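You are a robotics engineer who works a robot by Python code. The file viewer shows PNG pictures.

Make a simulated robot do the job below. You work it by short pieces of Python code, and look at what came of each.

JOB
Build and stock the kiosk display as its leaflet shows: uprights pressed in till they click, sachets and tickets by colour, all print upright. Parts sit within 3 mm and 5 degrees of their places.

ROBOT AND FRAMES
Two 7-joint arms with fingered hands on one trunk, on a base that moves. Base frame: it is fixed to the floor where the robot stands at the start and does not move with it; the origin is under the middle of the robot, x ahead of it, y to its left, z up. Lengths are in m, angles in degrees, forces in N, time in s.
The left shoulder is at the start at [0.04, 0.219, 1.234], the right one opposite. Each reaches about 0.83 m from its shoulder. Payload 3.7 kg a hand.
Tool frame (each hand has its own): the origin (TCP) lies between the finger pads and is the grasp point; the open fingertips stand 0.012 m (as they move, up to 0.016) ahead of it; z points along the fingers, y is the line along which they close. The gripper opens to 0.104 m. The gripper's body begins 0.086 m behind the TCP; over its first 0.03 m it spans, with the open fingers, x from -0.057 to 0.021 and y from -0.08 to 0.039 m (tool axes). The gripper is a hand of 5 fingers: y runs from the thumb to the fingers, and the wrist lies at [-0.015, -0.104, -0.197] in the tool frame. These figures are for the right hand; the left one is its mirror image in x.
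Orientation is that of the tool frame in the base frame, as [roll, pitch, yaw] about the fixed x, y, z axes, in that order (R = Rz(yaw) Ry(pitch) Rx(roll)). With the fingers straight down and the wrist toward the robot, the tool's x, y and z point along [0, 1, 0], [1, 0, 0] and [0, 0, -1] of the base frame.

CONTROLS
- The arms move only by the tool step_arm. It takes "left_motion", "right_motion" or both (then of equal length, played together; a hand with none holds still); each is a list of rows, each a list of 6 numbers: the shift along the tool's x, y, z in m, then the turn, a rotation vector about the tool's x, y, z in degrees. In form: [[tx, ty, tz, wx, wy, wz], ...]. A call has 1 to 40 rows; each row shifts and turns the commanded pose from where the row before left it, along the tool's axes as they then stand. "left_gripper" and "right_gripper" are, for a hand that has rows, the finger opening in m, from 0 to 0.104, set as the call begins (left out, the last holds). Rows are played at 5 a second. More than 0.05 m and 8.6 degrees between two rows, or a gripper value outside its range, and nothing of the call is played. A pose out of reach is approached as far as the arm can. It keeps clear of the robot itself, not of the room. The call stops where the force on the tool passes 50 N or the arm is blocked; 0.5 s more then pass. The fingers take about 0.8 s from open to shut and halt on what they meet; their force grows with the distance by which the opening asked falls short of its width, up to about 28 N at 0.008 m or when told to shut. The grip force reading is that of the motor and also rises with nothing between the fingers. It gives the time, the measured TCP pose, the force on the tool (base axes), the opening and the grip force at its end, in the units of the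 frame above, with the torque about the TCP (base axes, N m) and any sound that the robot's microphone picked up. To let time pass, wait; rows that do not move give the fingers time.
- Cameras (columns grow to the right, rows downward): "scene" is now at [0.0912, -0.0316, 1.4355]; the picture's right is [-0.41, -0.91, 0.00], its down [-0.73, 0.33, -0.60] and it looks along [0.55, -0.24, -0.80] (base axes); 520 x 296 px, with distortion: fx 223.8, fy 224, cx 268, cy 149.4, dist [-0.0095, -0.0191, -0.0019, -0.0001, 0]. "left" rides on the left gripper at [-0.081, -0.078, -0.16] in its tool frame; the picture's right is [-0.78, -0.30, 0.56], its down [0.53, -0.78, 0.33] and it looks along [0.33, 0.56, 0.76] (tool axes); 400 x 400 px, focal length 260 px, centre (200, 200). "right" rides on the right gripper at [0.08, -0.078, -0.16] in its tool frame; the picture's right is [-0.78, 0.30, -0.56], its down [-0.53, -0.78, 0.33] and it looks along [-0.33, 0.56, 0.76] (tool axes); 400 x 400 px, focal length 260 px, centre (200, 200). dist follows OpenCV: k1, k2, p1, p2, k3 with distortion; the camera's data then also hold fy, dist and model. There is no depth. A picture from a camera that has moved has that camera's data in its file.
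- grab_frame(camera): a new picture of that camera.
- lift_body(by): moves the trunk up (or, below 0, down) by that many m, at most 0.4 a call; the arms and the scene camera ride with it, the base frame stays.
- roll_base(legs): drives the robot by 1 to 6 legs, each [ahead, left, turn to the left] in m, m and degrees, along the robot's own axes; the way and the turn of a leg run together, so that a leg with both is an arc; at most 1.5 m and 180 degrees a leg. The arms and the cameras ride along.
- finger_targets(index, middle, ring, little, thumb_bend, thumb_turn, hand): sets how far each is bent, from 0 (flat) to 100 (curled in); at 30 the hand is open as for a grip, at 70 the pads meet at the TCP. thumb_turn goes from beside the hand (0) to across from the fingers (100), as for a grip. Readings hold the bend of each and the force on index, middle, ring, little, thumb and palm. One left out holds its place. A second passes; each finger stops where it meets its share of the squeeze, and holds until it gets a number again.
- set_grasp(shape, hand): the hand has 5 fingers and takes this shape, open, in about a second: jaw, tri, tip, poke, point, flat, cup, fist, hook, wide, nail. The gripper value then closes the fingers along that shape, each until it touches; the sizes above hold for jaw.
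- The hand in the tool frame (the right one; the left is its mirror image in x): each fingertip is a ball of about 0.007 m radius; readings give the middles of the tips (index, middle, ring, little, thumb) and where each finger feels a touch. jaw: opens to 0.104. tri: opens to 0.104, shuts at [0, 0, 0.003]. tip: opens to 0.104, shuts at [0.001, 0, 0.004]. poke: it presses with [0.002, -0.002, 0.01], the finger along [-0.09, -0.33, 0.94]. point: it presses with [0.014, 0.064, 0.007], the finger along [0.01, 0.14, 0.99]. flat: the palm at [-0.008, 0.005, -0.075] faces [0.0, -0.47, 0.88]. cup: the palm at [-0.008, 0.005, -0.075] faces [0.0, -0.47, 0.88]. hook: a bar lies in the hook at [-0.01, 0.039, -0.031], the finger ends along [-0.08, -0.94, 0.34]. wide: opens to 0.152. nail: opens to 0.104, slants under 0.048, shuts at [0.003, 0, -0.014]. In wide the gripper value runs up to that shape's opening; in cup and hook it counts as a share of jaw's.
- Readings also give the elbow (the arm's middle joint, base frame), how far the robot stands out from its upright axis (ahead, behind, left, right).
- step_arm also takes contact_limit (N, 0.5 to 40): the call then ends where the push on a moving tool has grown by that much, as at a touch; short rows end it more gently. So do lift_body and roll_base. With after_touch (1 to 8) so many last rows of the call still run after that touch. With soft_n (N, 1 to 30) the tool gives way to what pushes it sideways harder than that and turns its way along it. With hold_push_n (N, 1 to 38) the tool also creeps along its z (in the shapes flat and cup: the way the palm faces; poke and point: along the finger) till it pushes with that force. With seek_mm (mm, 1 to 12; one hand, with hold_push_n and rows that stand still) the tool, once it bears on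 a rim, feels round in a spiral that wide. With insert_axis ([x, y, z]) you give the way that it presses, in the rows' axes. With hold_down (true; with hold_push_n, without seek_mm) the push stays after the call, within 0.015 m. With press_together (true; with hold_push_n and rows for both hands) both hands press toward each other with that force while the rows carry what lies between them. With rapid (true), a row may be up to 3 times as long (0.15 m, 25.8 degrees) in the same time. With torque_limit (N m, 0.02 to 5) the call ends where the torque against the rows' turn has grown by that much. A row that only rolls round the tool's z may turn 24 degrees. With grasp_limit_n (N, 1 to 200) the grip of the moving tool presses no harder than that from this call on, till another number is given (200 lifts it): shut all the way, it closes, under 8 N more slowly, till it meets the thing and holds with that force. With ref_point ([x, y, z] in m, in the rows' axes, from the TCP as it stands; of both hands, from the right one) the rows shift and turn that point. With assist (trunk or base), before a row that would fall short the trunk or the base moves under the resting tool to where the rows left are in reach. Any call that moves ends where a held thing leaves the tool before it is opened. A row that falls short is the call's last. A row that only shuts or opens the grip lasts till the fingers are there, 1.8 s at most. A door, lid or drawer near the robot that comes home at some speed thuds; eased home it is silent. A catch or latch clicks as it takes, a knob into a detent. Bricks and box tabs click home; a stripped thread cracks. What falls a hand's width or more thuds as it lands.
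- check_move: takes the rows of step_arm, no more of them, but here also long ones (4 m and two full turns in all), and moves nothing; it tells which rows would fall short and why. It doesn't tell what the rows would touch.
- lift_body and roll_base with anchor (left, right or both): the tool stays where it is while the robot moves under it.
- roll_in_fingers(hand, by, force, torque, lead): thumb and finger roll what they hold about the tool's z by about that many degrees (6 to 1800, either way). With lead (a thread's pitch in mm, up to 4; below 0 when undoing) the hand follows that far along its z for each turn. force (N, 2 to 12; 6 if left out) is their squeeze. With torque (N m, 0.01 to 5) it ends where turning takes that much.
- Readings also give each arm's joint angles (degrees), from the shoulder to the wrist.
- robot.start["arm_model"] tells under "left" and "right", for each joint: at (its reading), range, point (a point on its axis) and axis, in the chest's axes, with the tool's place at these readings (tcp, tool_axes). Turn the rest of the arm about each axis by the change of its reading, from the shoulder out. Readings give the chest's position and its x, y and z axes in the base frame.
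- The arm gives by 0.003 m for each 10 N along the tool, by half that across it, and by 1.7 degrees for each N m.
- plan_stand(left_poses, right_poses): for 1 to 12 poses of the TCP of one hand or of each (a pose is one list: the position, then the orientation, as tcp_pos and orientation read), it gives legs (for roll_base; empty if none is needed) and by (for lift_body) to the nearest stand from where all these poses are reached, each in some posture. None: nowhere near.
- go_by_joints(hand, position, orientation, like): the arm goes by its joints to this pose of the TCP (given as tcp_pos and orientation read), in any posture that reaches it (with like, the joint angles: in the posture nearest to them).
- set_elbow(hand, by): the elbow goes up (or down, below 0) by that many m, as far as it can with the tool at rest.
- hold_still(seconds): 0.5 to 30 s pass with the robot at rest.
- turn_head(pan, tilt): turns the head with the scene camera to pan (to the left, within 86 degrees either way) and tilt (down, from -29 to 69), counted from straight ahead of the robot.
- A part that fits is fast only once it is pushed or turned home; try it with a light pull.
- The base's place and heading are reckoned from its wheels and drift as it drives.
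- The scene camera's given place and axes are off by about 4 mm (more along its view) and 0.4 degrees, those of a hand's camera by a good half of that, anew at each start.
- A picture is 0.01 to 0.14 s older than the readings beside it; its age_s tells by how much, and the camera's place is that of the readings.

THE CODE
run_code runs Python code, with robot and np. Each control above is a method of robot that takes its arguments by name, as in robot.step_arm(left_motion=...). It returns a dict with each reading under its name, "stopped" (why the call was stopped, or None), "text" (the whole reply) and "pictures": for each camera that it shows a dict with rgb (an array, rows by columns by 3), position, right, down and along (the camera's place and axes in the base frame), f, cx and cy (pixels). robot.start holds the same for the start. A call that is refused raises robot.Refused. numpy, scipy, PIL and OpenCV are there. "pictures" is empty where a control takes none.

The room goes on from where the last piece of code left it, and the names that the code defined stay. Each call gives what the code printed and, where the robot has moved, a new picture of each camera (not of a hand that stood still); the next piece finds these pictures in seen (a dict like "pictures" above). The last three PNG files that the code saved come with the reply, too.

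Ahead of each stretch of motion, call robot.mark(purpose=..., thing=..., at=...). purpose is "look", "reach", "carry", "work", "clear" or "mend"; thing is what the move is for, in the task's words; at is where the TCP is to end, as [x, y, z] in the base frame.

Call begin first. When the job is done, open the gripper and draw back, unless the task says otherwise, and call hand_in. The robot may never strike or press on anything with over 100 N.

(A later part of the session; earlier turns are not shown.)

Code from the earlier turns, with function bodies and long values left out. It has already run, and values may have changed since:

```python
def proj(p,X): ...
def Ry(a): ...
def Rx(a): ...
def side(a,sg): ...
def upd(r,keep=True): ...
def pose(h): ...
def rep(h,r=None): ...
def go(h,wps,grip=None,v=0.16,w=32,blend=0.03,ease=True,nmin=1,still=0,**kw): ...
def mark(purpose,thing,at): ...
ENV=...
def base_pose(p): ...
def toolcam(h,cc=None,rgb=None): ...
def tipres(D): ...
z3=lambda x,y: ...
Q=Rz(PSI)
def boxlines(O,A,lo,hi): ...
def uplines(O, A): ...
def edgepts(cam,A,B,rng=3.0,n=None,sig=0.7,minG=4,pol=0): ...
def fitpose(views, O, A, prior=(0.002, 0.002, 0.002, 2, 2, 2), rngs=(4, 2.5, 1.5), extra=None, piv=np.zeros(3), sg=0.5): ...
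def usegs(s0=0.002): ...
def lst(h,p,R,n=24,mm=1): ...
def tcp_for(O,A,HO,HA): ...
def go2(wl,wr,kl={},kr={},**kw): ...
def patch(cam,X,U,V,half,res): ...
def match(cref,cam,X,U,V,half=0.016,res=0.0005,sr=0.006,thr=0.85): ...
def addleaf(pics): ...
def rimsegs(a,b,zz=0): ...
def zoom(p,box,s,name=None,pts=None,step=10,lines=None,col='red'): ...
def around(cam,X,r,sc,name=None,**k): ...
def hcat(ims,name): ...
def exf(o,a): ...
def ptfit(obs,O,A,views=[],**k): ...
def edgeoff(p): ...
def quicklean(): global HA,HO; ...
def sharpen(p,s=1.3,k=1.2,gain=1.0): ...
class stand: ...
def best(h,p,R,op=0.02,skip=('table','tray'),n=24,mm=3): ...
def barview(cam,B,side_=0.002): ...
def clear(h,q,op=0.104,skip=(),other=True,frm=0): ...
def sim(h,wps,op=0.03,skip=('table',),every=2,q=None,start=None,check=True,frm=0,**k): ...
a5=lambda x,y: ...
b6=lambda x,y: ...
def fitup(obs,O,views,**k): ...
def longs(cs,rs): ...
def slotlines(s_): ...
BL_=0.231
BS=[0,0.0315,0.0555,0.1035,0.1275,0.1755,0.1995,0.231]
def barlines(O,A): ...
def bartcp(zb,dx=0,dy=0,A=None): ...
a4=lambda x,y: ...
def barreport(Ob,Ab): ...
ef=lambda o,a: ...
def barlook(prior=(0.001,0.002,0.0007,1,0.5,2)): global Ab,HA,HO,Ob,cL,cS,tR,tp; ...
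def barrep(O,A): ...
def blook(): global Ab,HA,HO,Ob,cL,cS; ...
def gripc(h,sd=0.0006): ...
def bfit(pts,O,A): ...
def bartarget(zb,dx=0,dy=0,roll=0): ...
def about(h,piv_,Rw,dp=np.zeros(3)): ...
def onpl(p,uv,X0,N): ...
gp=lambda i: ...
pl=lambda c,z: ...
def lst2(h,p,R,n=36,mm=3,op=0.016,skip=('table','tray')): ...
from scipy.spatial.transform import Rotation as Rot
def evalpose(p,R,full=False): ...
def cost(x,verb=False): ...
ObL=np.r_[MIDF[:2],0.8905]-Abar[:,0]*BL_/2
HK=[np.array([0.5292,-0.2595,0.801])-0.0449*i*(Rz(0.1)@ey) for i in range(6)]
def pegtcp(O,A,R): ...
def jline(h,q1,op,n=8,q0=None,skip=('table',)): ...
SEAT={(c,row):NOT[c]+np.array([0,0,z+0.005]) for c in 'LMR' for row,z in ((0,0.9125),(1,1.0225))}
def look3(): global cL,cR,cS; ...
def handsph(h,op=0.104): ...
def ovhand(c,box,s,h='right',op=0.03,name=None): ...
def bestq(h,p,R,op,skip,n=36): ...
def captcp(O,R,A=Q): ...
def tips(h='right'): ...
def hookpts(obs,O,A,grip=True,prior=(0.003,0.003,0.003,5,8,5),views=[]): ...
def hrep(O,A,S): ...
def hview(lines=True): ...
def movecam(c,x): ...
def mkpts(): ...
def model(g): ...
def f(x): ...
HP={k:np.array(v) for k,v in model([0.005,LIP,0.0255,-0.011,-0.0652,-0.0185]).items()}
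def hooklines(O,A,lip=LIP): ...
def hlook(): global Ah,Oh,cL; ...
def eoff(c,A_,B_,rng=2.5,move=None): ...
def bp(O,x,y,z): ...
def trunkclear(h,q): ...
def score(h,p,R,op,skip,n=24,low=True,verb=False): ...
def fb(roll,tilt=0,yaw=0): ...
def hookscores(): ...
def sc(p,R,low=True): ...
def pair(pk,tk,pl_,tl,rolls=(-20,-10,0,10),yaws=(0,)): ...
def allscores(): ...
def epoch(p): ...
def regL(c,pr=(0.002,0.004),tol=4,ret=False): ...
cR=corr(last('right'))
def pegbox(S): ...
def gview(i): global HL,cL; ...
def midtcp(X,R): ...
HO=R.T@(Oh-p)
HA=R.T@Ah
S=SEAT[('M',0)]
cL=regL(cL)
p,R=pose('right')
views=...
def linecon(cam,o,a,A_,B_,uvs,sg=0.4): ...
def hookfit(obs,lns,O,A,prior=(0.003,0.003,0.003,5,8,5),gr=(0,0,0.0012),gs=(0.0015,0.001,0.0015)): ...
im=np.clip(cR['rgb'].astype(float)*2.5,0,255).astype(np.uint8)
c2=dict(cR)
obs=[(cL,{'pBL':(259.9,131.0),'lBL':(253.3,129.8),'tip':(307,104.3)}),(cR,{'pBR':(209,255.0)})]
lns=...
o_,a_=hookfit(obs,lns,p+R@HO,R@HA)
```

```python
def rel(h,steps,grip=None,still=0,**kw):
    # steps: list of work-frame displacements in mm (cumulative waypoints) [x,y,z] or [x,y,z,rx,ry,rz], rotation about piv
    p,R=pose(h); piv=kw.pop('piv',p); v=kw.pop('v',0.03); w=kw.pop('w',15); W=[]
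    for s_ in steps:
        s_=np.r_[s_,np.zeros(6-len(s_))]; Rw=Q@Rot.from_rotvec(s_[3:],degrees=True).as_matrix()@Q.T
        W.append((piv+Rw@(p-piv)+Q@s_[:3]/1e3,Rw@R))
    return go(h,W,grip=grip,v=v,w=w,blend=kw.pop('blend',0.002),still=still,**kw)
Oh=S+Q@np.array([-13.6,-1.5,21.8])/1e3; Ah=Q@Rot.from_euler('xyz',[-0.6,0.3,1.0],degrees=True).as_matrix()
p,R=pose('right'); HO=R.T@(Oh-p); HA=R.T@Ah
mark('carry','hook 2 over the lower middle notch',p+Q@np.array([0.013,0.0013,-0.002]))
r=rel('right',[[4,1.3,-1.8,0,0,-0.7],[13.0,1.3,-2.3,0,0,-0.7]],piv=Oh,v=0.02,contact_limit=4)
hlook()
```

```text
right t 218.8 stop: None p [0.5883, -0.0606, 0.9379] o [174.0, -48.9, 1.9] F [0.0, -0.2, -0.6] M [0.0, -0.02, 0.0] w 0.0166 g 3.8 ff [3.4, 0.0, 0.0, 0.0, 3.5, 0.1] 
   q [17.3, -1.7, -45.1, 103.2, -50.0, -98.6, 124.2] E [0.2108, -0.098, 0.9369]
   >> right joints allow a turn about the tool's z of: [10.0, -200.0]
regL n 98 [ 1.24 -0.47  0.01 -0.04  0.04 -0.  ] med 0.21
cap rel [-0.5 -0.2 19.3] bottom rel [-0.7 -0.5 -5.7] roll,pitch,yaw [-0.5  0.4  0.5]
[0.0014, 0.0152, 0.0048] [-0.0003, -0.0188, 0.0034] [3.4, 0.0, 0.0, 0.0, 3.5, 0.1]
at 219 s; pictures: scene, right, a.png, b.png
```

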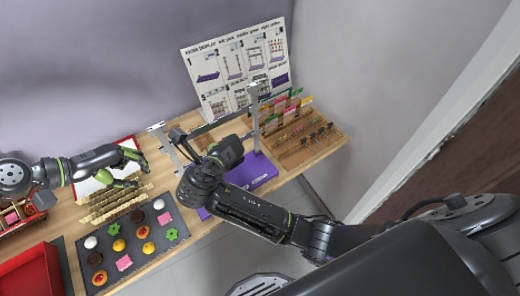

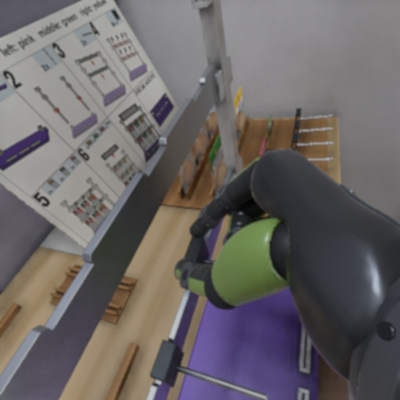

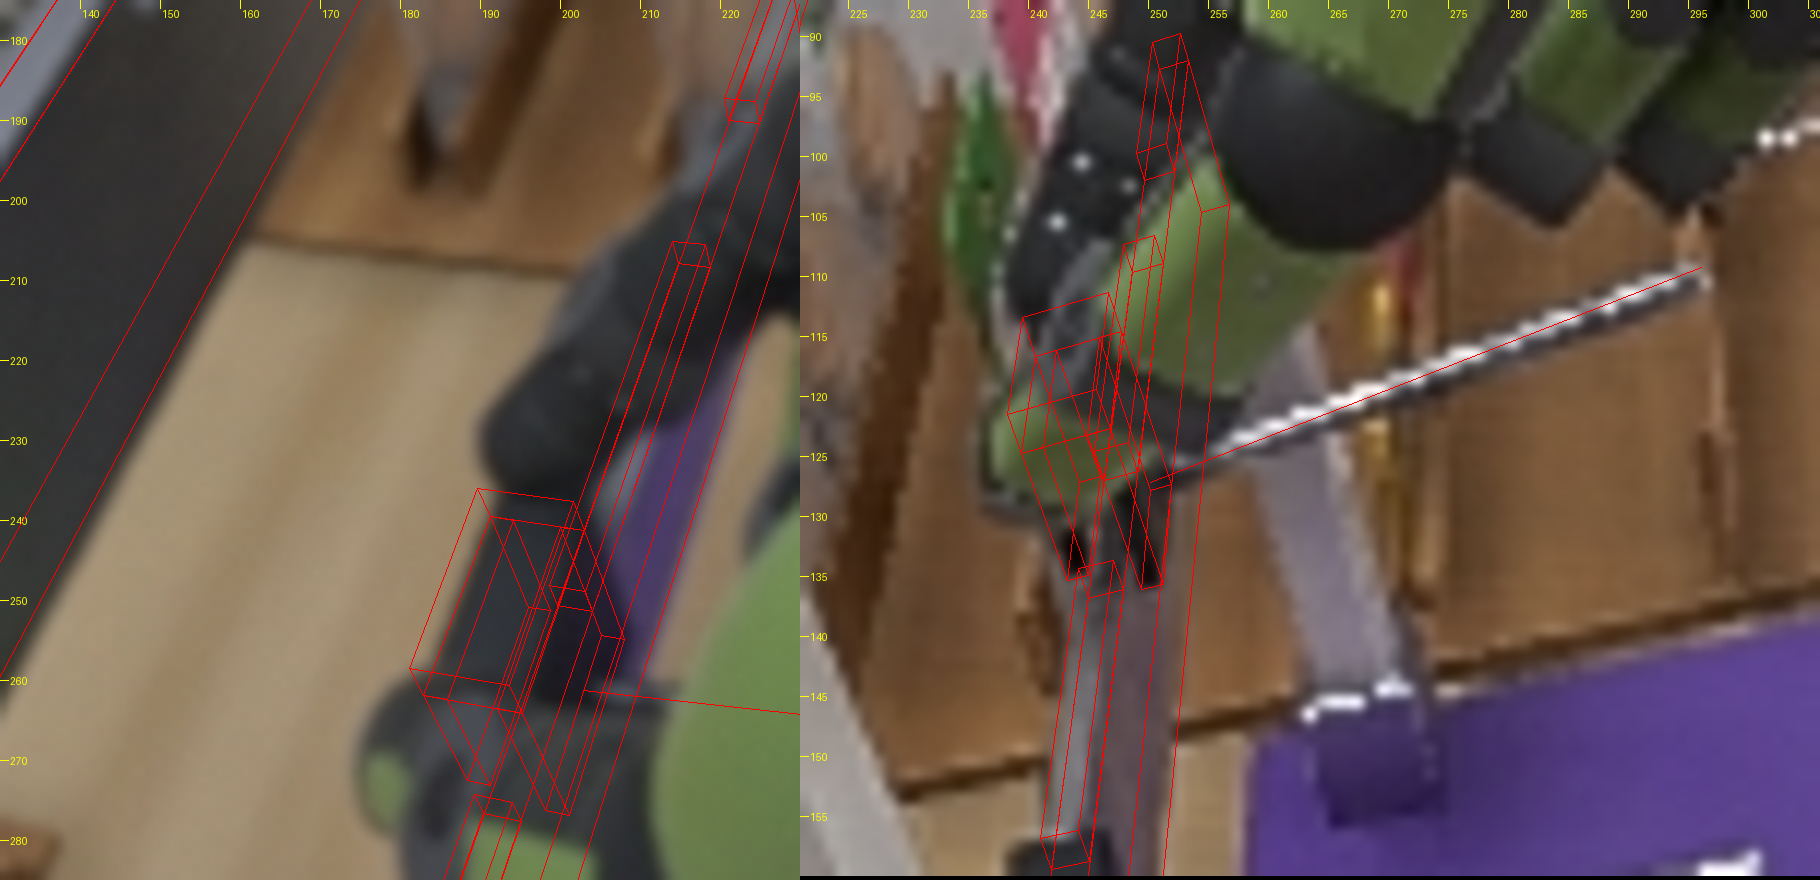

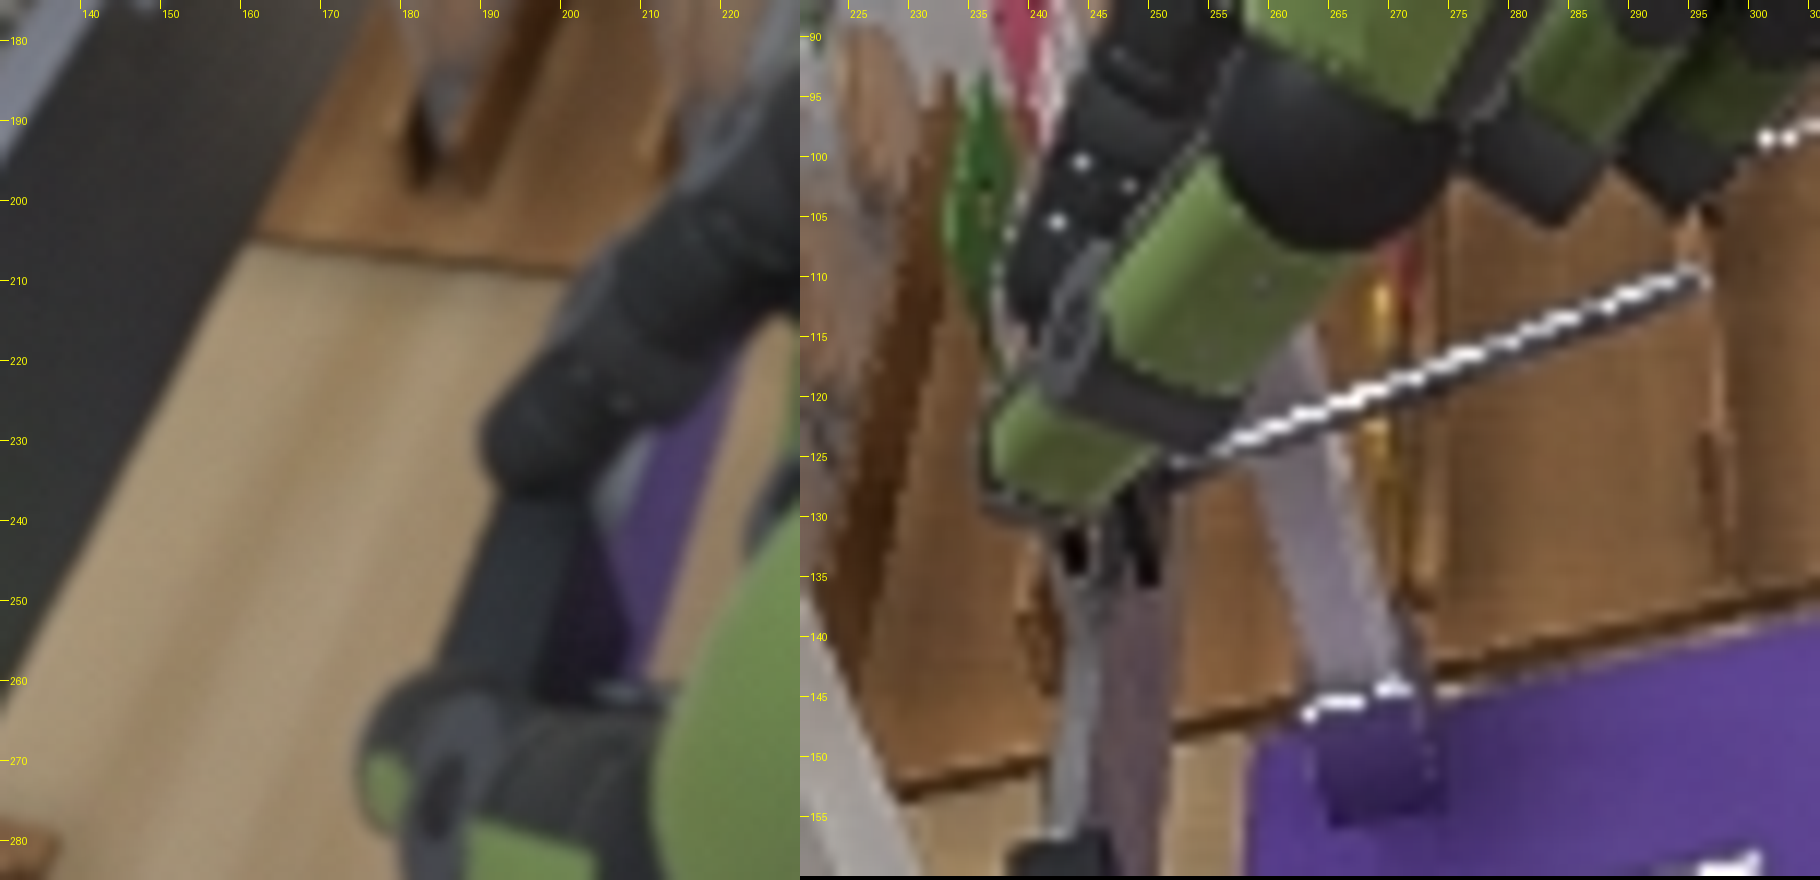

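```python
mark('carry','hook 2 down into the lower middle notch',pose('right')[0]-[0,0,0.015])
r=rel('right',[[0.5,0,-0.5],[0.5,0,-6]],v=0.012,contact_limit=3)
hlook()
```

```text
right t 220.2 stop: None p [0.5892, -0.0615, 0.9333] o [173.8, -48.9, 2.0] F [0.1, -0.3, -0.1] M [0.0, -0.01, 0.02] w 0.0166 g 4.3 ff [3.5, 0.1, 0.1, 0.0, 3.5, 0.0] 
   q [16.9, -1.5, -45.0, 102.7, -50.0, -98.0, 124.8] E [0.2093, -0.1024, 0.939]
   >> right joints allow a turn about the tool's z of: [10.0, -200.0]
regL n 103 [ 1.44 -0.44 -0.09 -0.06  0.06 -0.01] med 0.12
cap rel [ 0.4 -1.1 14.7] bottom rel [  0.2  -1.4 -10.3] roll,pitch,yaw [-0.7  0.4  0.4]
[0.0014, 0.0152, 0.0048] [-0.0003, -0.0188, 0.0034] [3.5, 0.1, 0.1, 0.0, 3.5, 0.0]
at 220 s; pictures: scene, right, a.png, b.png
```

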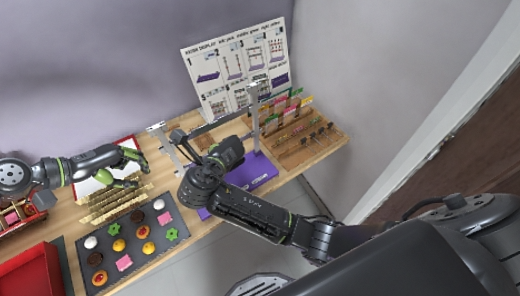

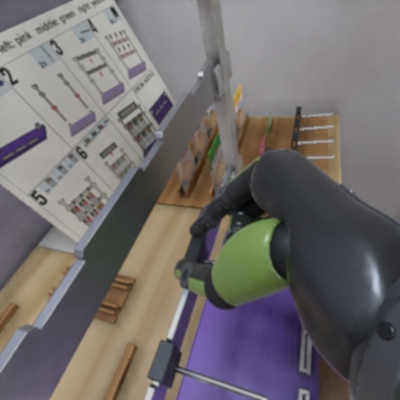

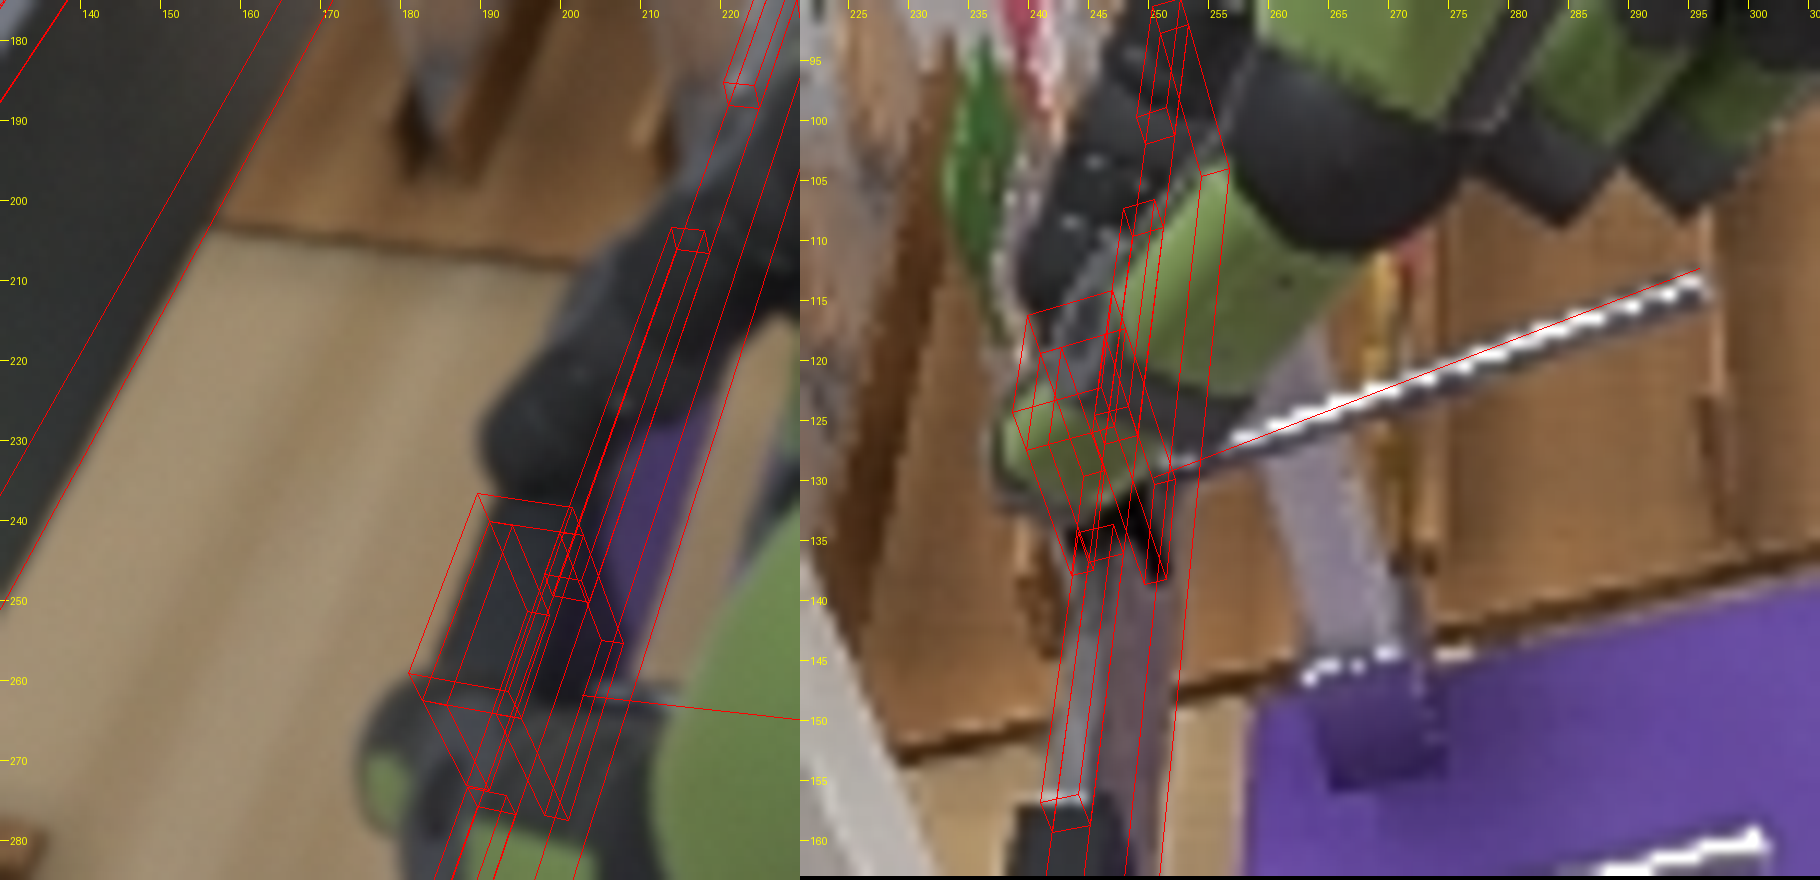

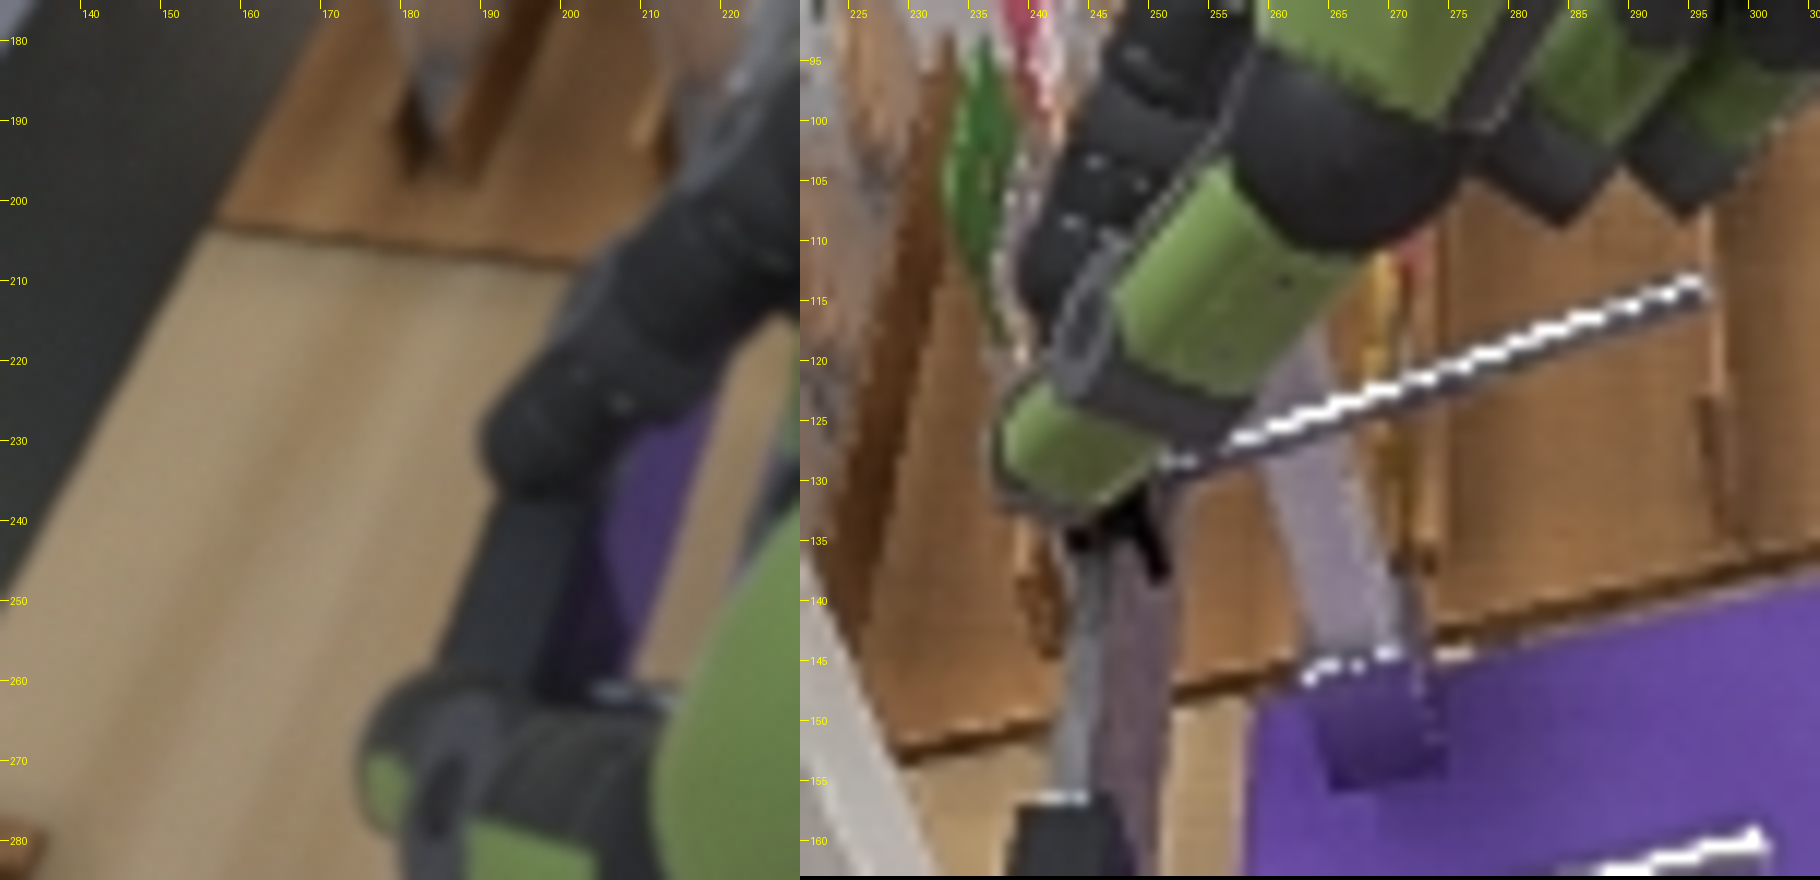

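```python
r=rel('right',[[0,0,-9]],v=0.012,contact_limit=2.5)
hlook()
```

```text
right t 222.4 stop: stopped in row 7 (right hand): the force on the tool changed by as much as was asked; the commanded pose now lies on the row's line, as far along as the tool got p [0.5883, -0.0604, 0.9258] o [174.1, -48.9, 1.8] F [0.9, 0.0, 2.4] M [0.03, -0.01, -0.06] w 0.015 g 5.1 ff [5.5, 0.0, 0.0, 0.0, 7.4, 0.0] 
   q [16.4, -1.6, -45.1, 101.6, -50.3, -97.1, 125.9] E [0.2057, -0.0981, 0.9371]
   >> right joints allow a turn about the tool's z of: [10.0, -200.0]
   >> stopped in row 7 (right hand): the force on the tool changed by as much as was asked; the commanded pose now lies on the row's line, as far along as the tool got
regL n 103 [ 1.43 -0.42 -0.1  -0.06  0.03 -0.02] med 0.12
cap rel [-0.5 -0.   7.2] bottom rel [ -0.7  -0.2 -17.8] roll,pitch,yaw [-0.5  0.4  0.5]
[0.0006, 0.0136, 0.0056] [0.0018, -0.0175, 0.0031] [5.5, 0.0, 0.0, 0.0, 7.4, 0.0]
at 222 s; pictures: scene, right, a.png, b.png
```

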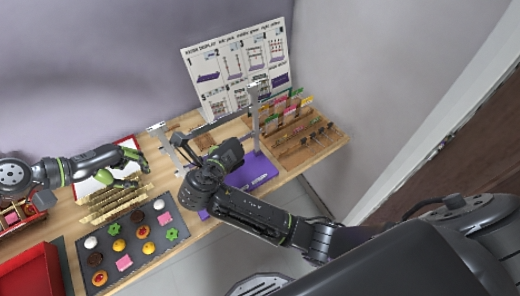

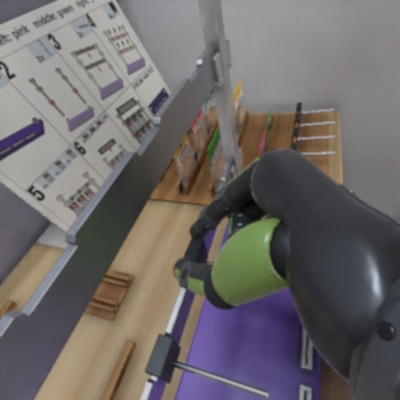

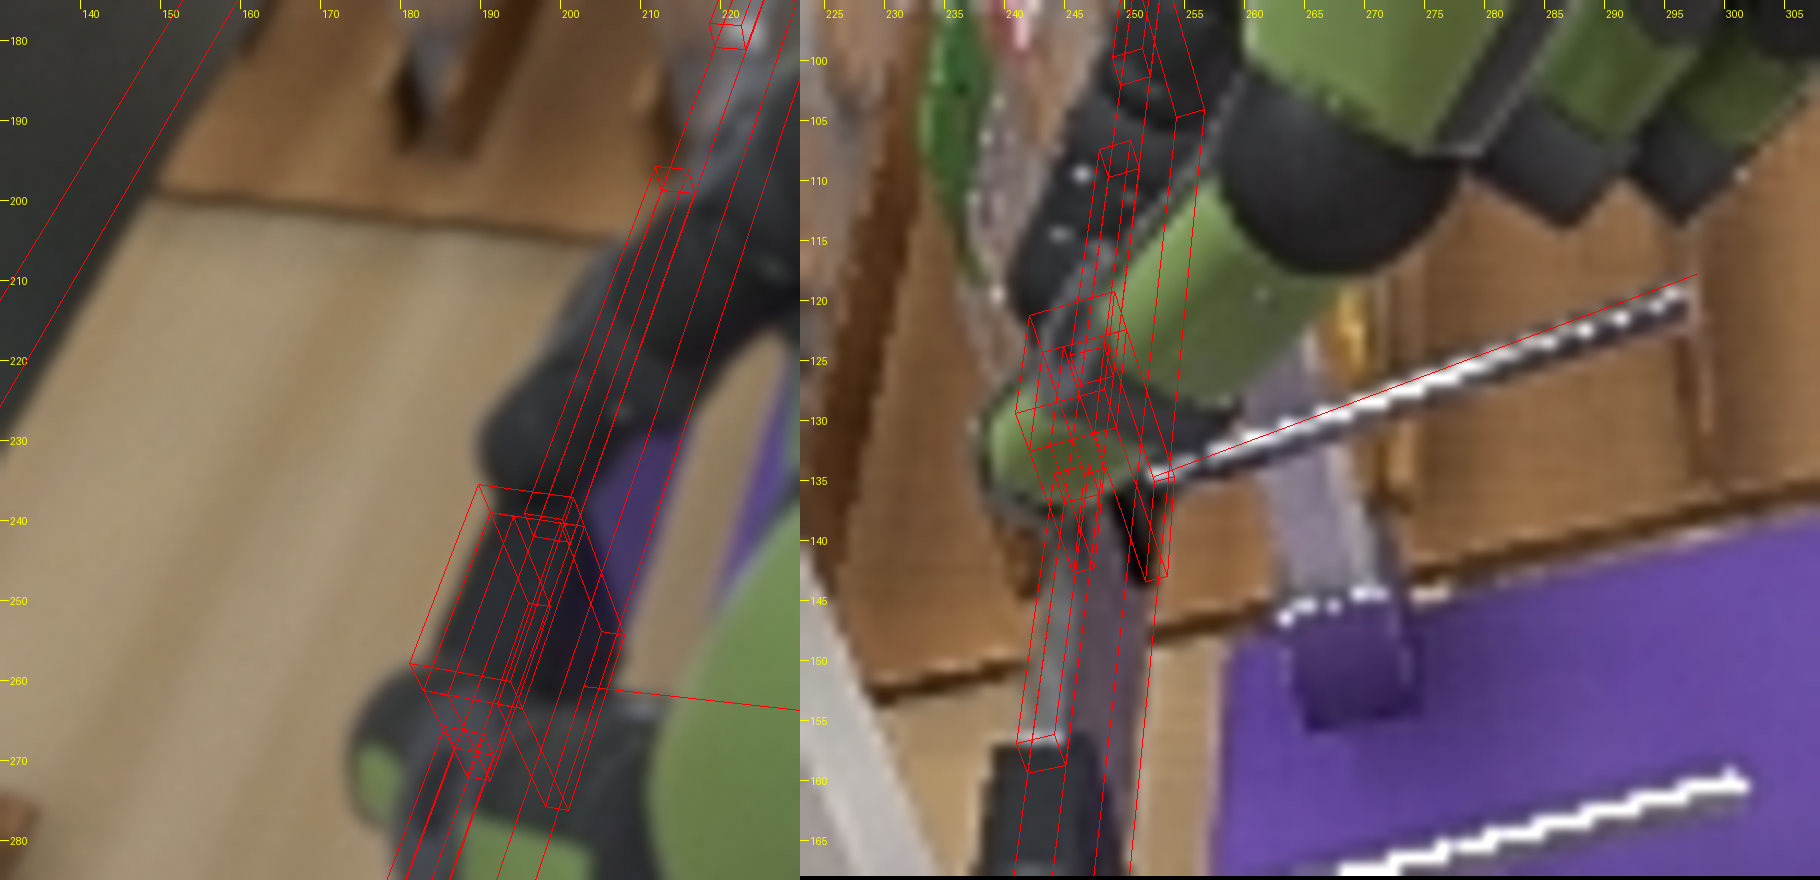

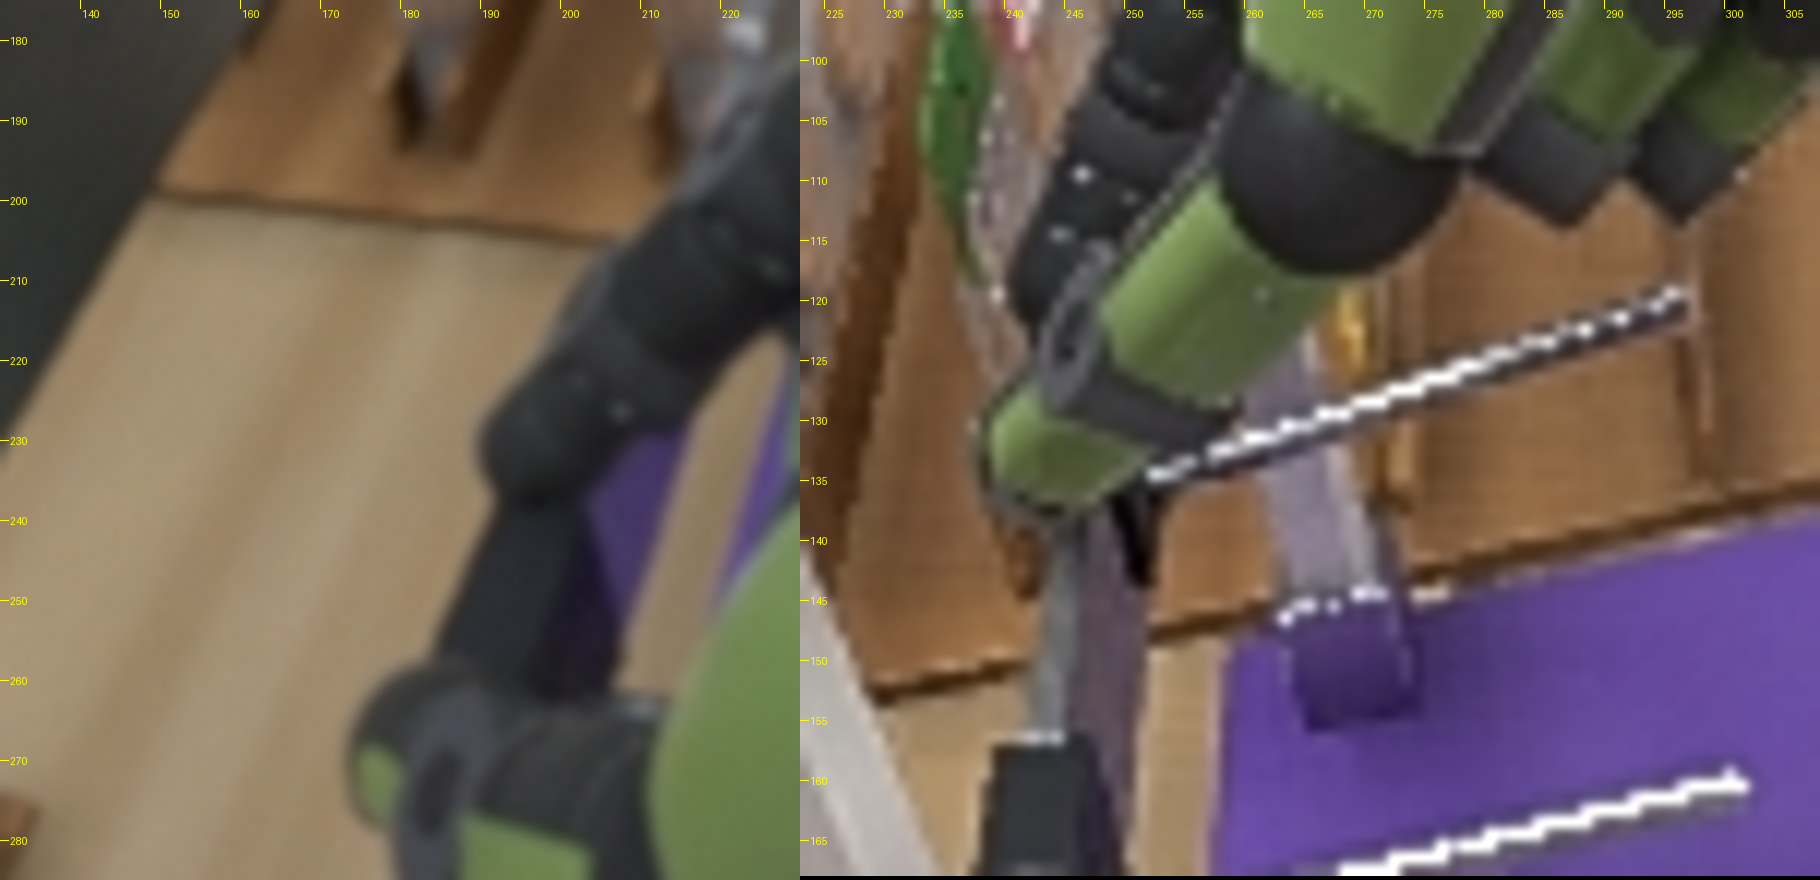

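```python
p,R=pose('right')
mark('clear','hook 2',p+[0,0,0.012])
up=R.T@np.array([0,0,1.])
rw=[list(map(float,np.r_[up*d,0,0,0])) for d in (0.001,0.0003,0.0003,0.002,0.004,0.004)]
r=upd(robot.step_arm(right_motion=rw,right_gripper=0.028)); rep('right',r)
look3(); cL=regL(cL); Oh=S.copy(); Ah=Q@Ry(-2)
hcat(hview(),'a.png'); hcat(hview(False),'b.png')
```

```text
right t 224.1 stop: None p [0.5882, -0.0607, 0.9387] o [174.1, -48.8, 1.8] F [0.0, 0.6, 0.9] M [-0.02, 0.01, 0.01] w 0.0302 g 0.0 ff [0.0, 0.0, 0.1, 0.1, 0.1, 0.0] 
   q [19.1, 0.0, -47.2, 103.3, -47.7, -100.7, 125.9] E [0.2192, -0.1118, 0.9428]
   >> right joints allow a turn about the tool's z of: [20.0, -200.0]
regL n 103 [ 1.39 -0.45 -0.11 -0.07  0.06 -0.  ] med 0.14
at 224 s; pictures: scene, right, a.png, b.png
```

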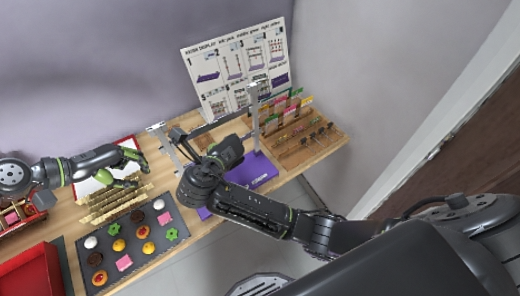

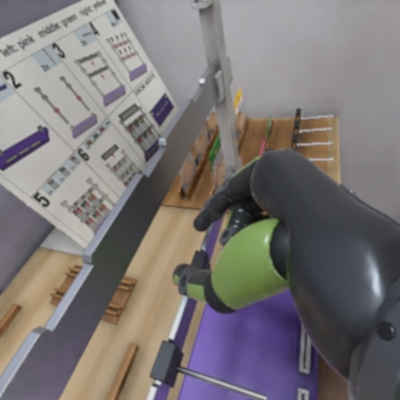

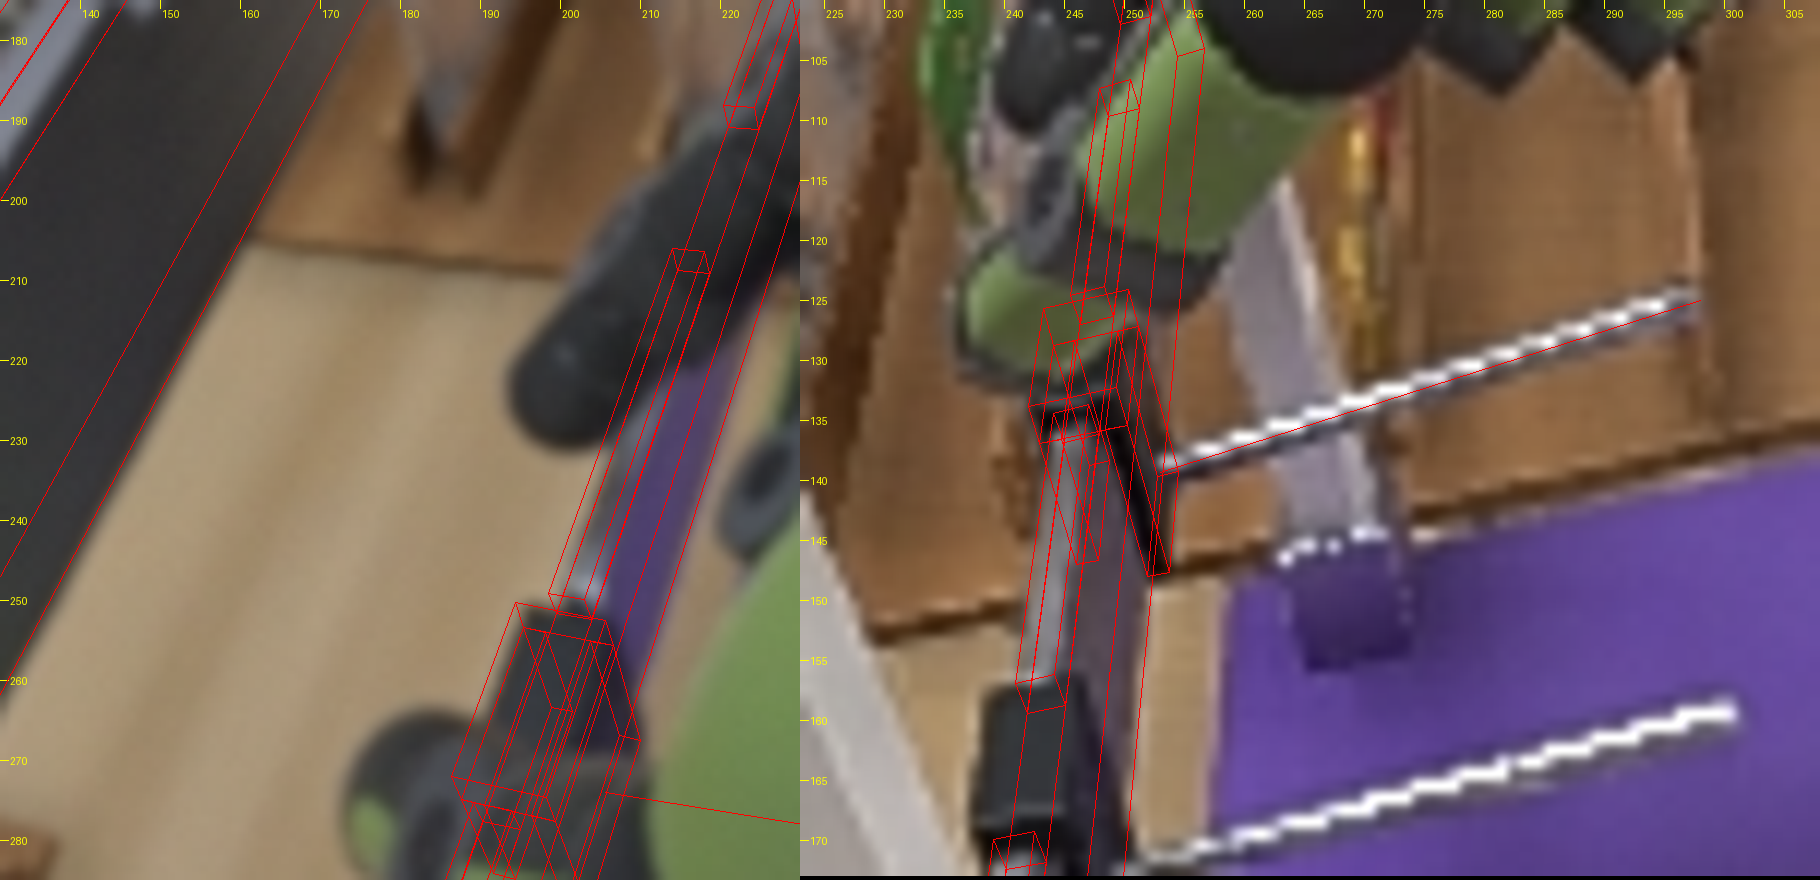

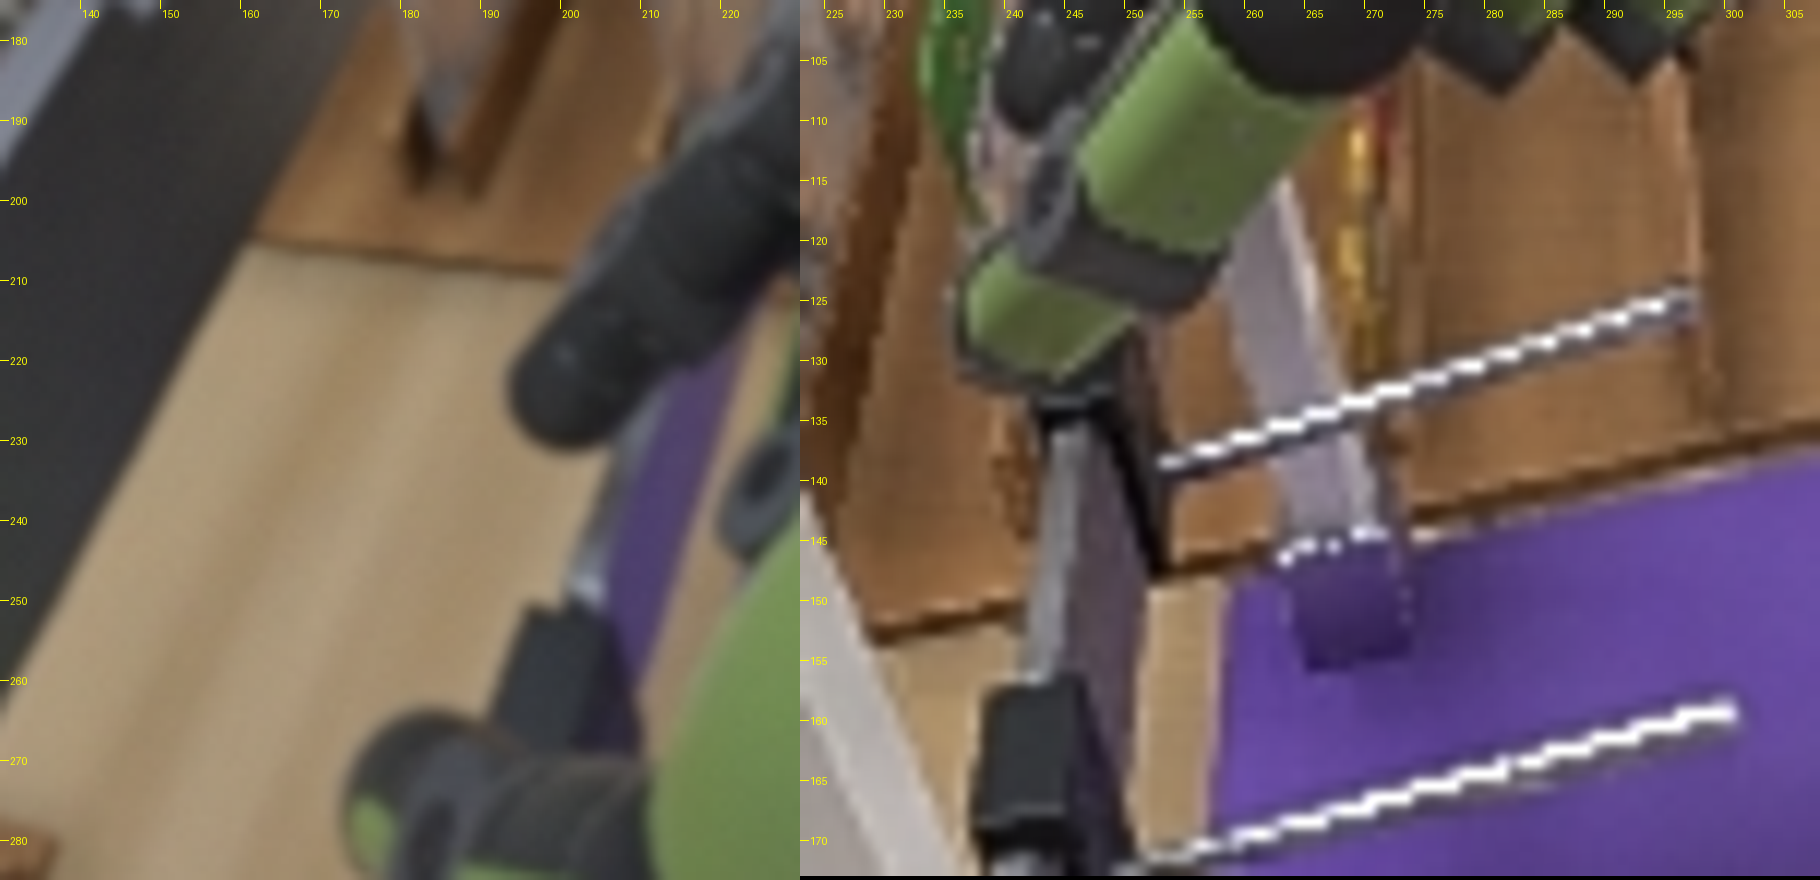

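```python
ENV['pegM0']=pegbox(SEAT[('M',0)])
print(np.round(HK,4))
Rs=Q@Rx(3)@side(46,-1); Re=Q@Rx(-4)@side(52,-1)
p,R=pose('right')
X3=HK[2]+Q@np.array([0.001,0,0.0032])
P3=midtcp(X3,Rs); print(P3)
W=[(p+Q@np.array([-0.045,-0.015,0.008]),R),(np.array([0.515,-0.22,0.90]),Rs),(P3+np.array([-0.004,0.005,0.04]),Rs),(P3+[0,0,0.014],Rs)]
sim('right',W+[(P3,Rs)],op=0.028,skip=('table','tray','hook1','hook2','hook3','tickets'),v=0.14)
```

```text
[[ 0.5293 -0.2572  0.801 ]
 [ 0.5297 -0.2465  0.801 ]
 [ 0.5259 -0.3492  0.801 ]
 [ 0.5243 -0.3941  0.801 ]
 [ 0.5226 -0.439   0.801 ]
 [ 0.521  -0.4838  0.801 ]]
[ 0.5241 -0.3501  0.8064]
17 rows: every row is in reach
   [ 0.588 -0.061  0.939] [  19    0  -47  103  -47 -100  126] e0.000 E [ 0.22 -0.11  0.94] (0.011, 'barL:12')
   [ 0.569 -0.066  0.942] [  17    2  -47  107  -48 -102  125] e0.000 E [ 0.21 -0.12  0.94] (0.018, 'barL:12')
   [ 0.539 -0.096  0.94 ] [  13    7  -46  116  -46 -102  124] e0.000 E [ 0.18 -0.14  0.93] (0.025, 'pegM0:12')
   [ 0.529 -0.145  0.924] [  9  15 -39 119 -38 -97 124] e0.000 E [ 0.15 -0.18  0.93] (0.04, 'upR:0')
   [ 0.52  -0.195  0.908] [  6  22 -32 121 -29 -92 126] e0.000 E [ 0.12 -0.21  0.94] (0.049, 'upR:12')
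   [ 0.516 -0.244  0.89 ] [  3  28 -25 119 -22 -84 127] e0.000 E [ 0.1  -0.24  0.95] (0.056, 'upR:12')
   [ 0.518 -0.293  0.869] [  1  33 -21 113 -17 -76 129] e0.000 E [ 0.09 -0.26  0.97] (0.081, 'post:32')
   [ 0.52  -0.341  0.847] [  1  36 -18 106 -14 -67 130] e0.000 E [ 0.08 -0.28  0.98] (0.064, 'post:32')
   [ 0.524 -0.35   0.811] [  1  35 -19  98 -16 -60 132] e0.000 E [ 0.09 -0.27  0.97] (0.042, 'hook4:1')
   [ 0.524 -0.35   0.806] [  1  34 -19  98 -17 -59 132] e0.000 E [ 0.09 -0.27  0.97] (0.039, 'hook4:1')
at 224 s; pictures: scene
```

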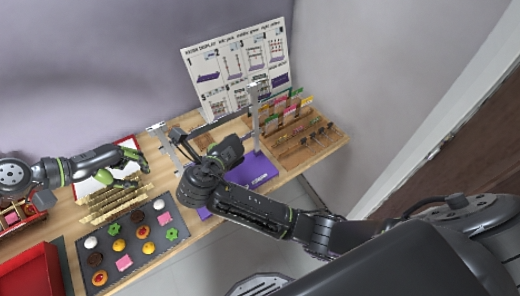

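```python
mark('reach','hook 3',P3)
r=go('right',W,v=0.15)
gview(2)
```

```text
right t 228.1 stop: None p [0.5215, -0.3494, 0.8203] o [-175.6, -46.2, -5.5] F [-0.7, -0.9, -0.5] M [0.0, 0.01, -0.03] w 0.0301 g 0.0 ff [0.0, 0.0, 0.1, 0.0, 0.0, 0.1] 
   q [0.2, 35.3, -18.3, 101.1, -16.0, -61.7, 131.6] E [0.0794, -0.2773, 0.9751]
   >> right joints allow a turn about the tool's z of: [210.0, -90.0]
regL n 100 [ 1.48 -0.25 -0.07 -0.03  0.04 -0.02] med 0.12
[[ -1.8 -20.9  14.9]
 [ -1.8  22.1  18.6]] [-0.0006, 0.0208, 0.0042] [0.0004, -0.0224, 0.0031]
at 228 s; pictures: scene, right, a.png
```

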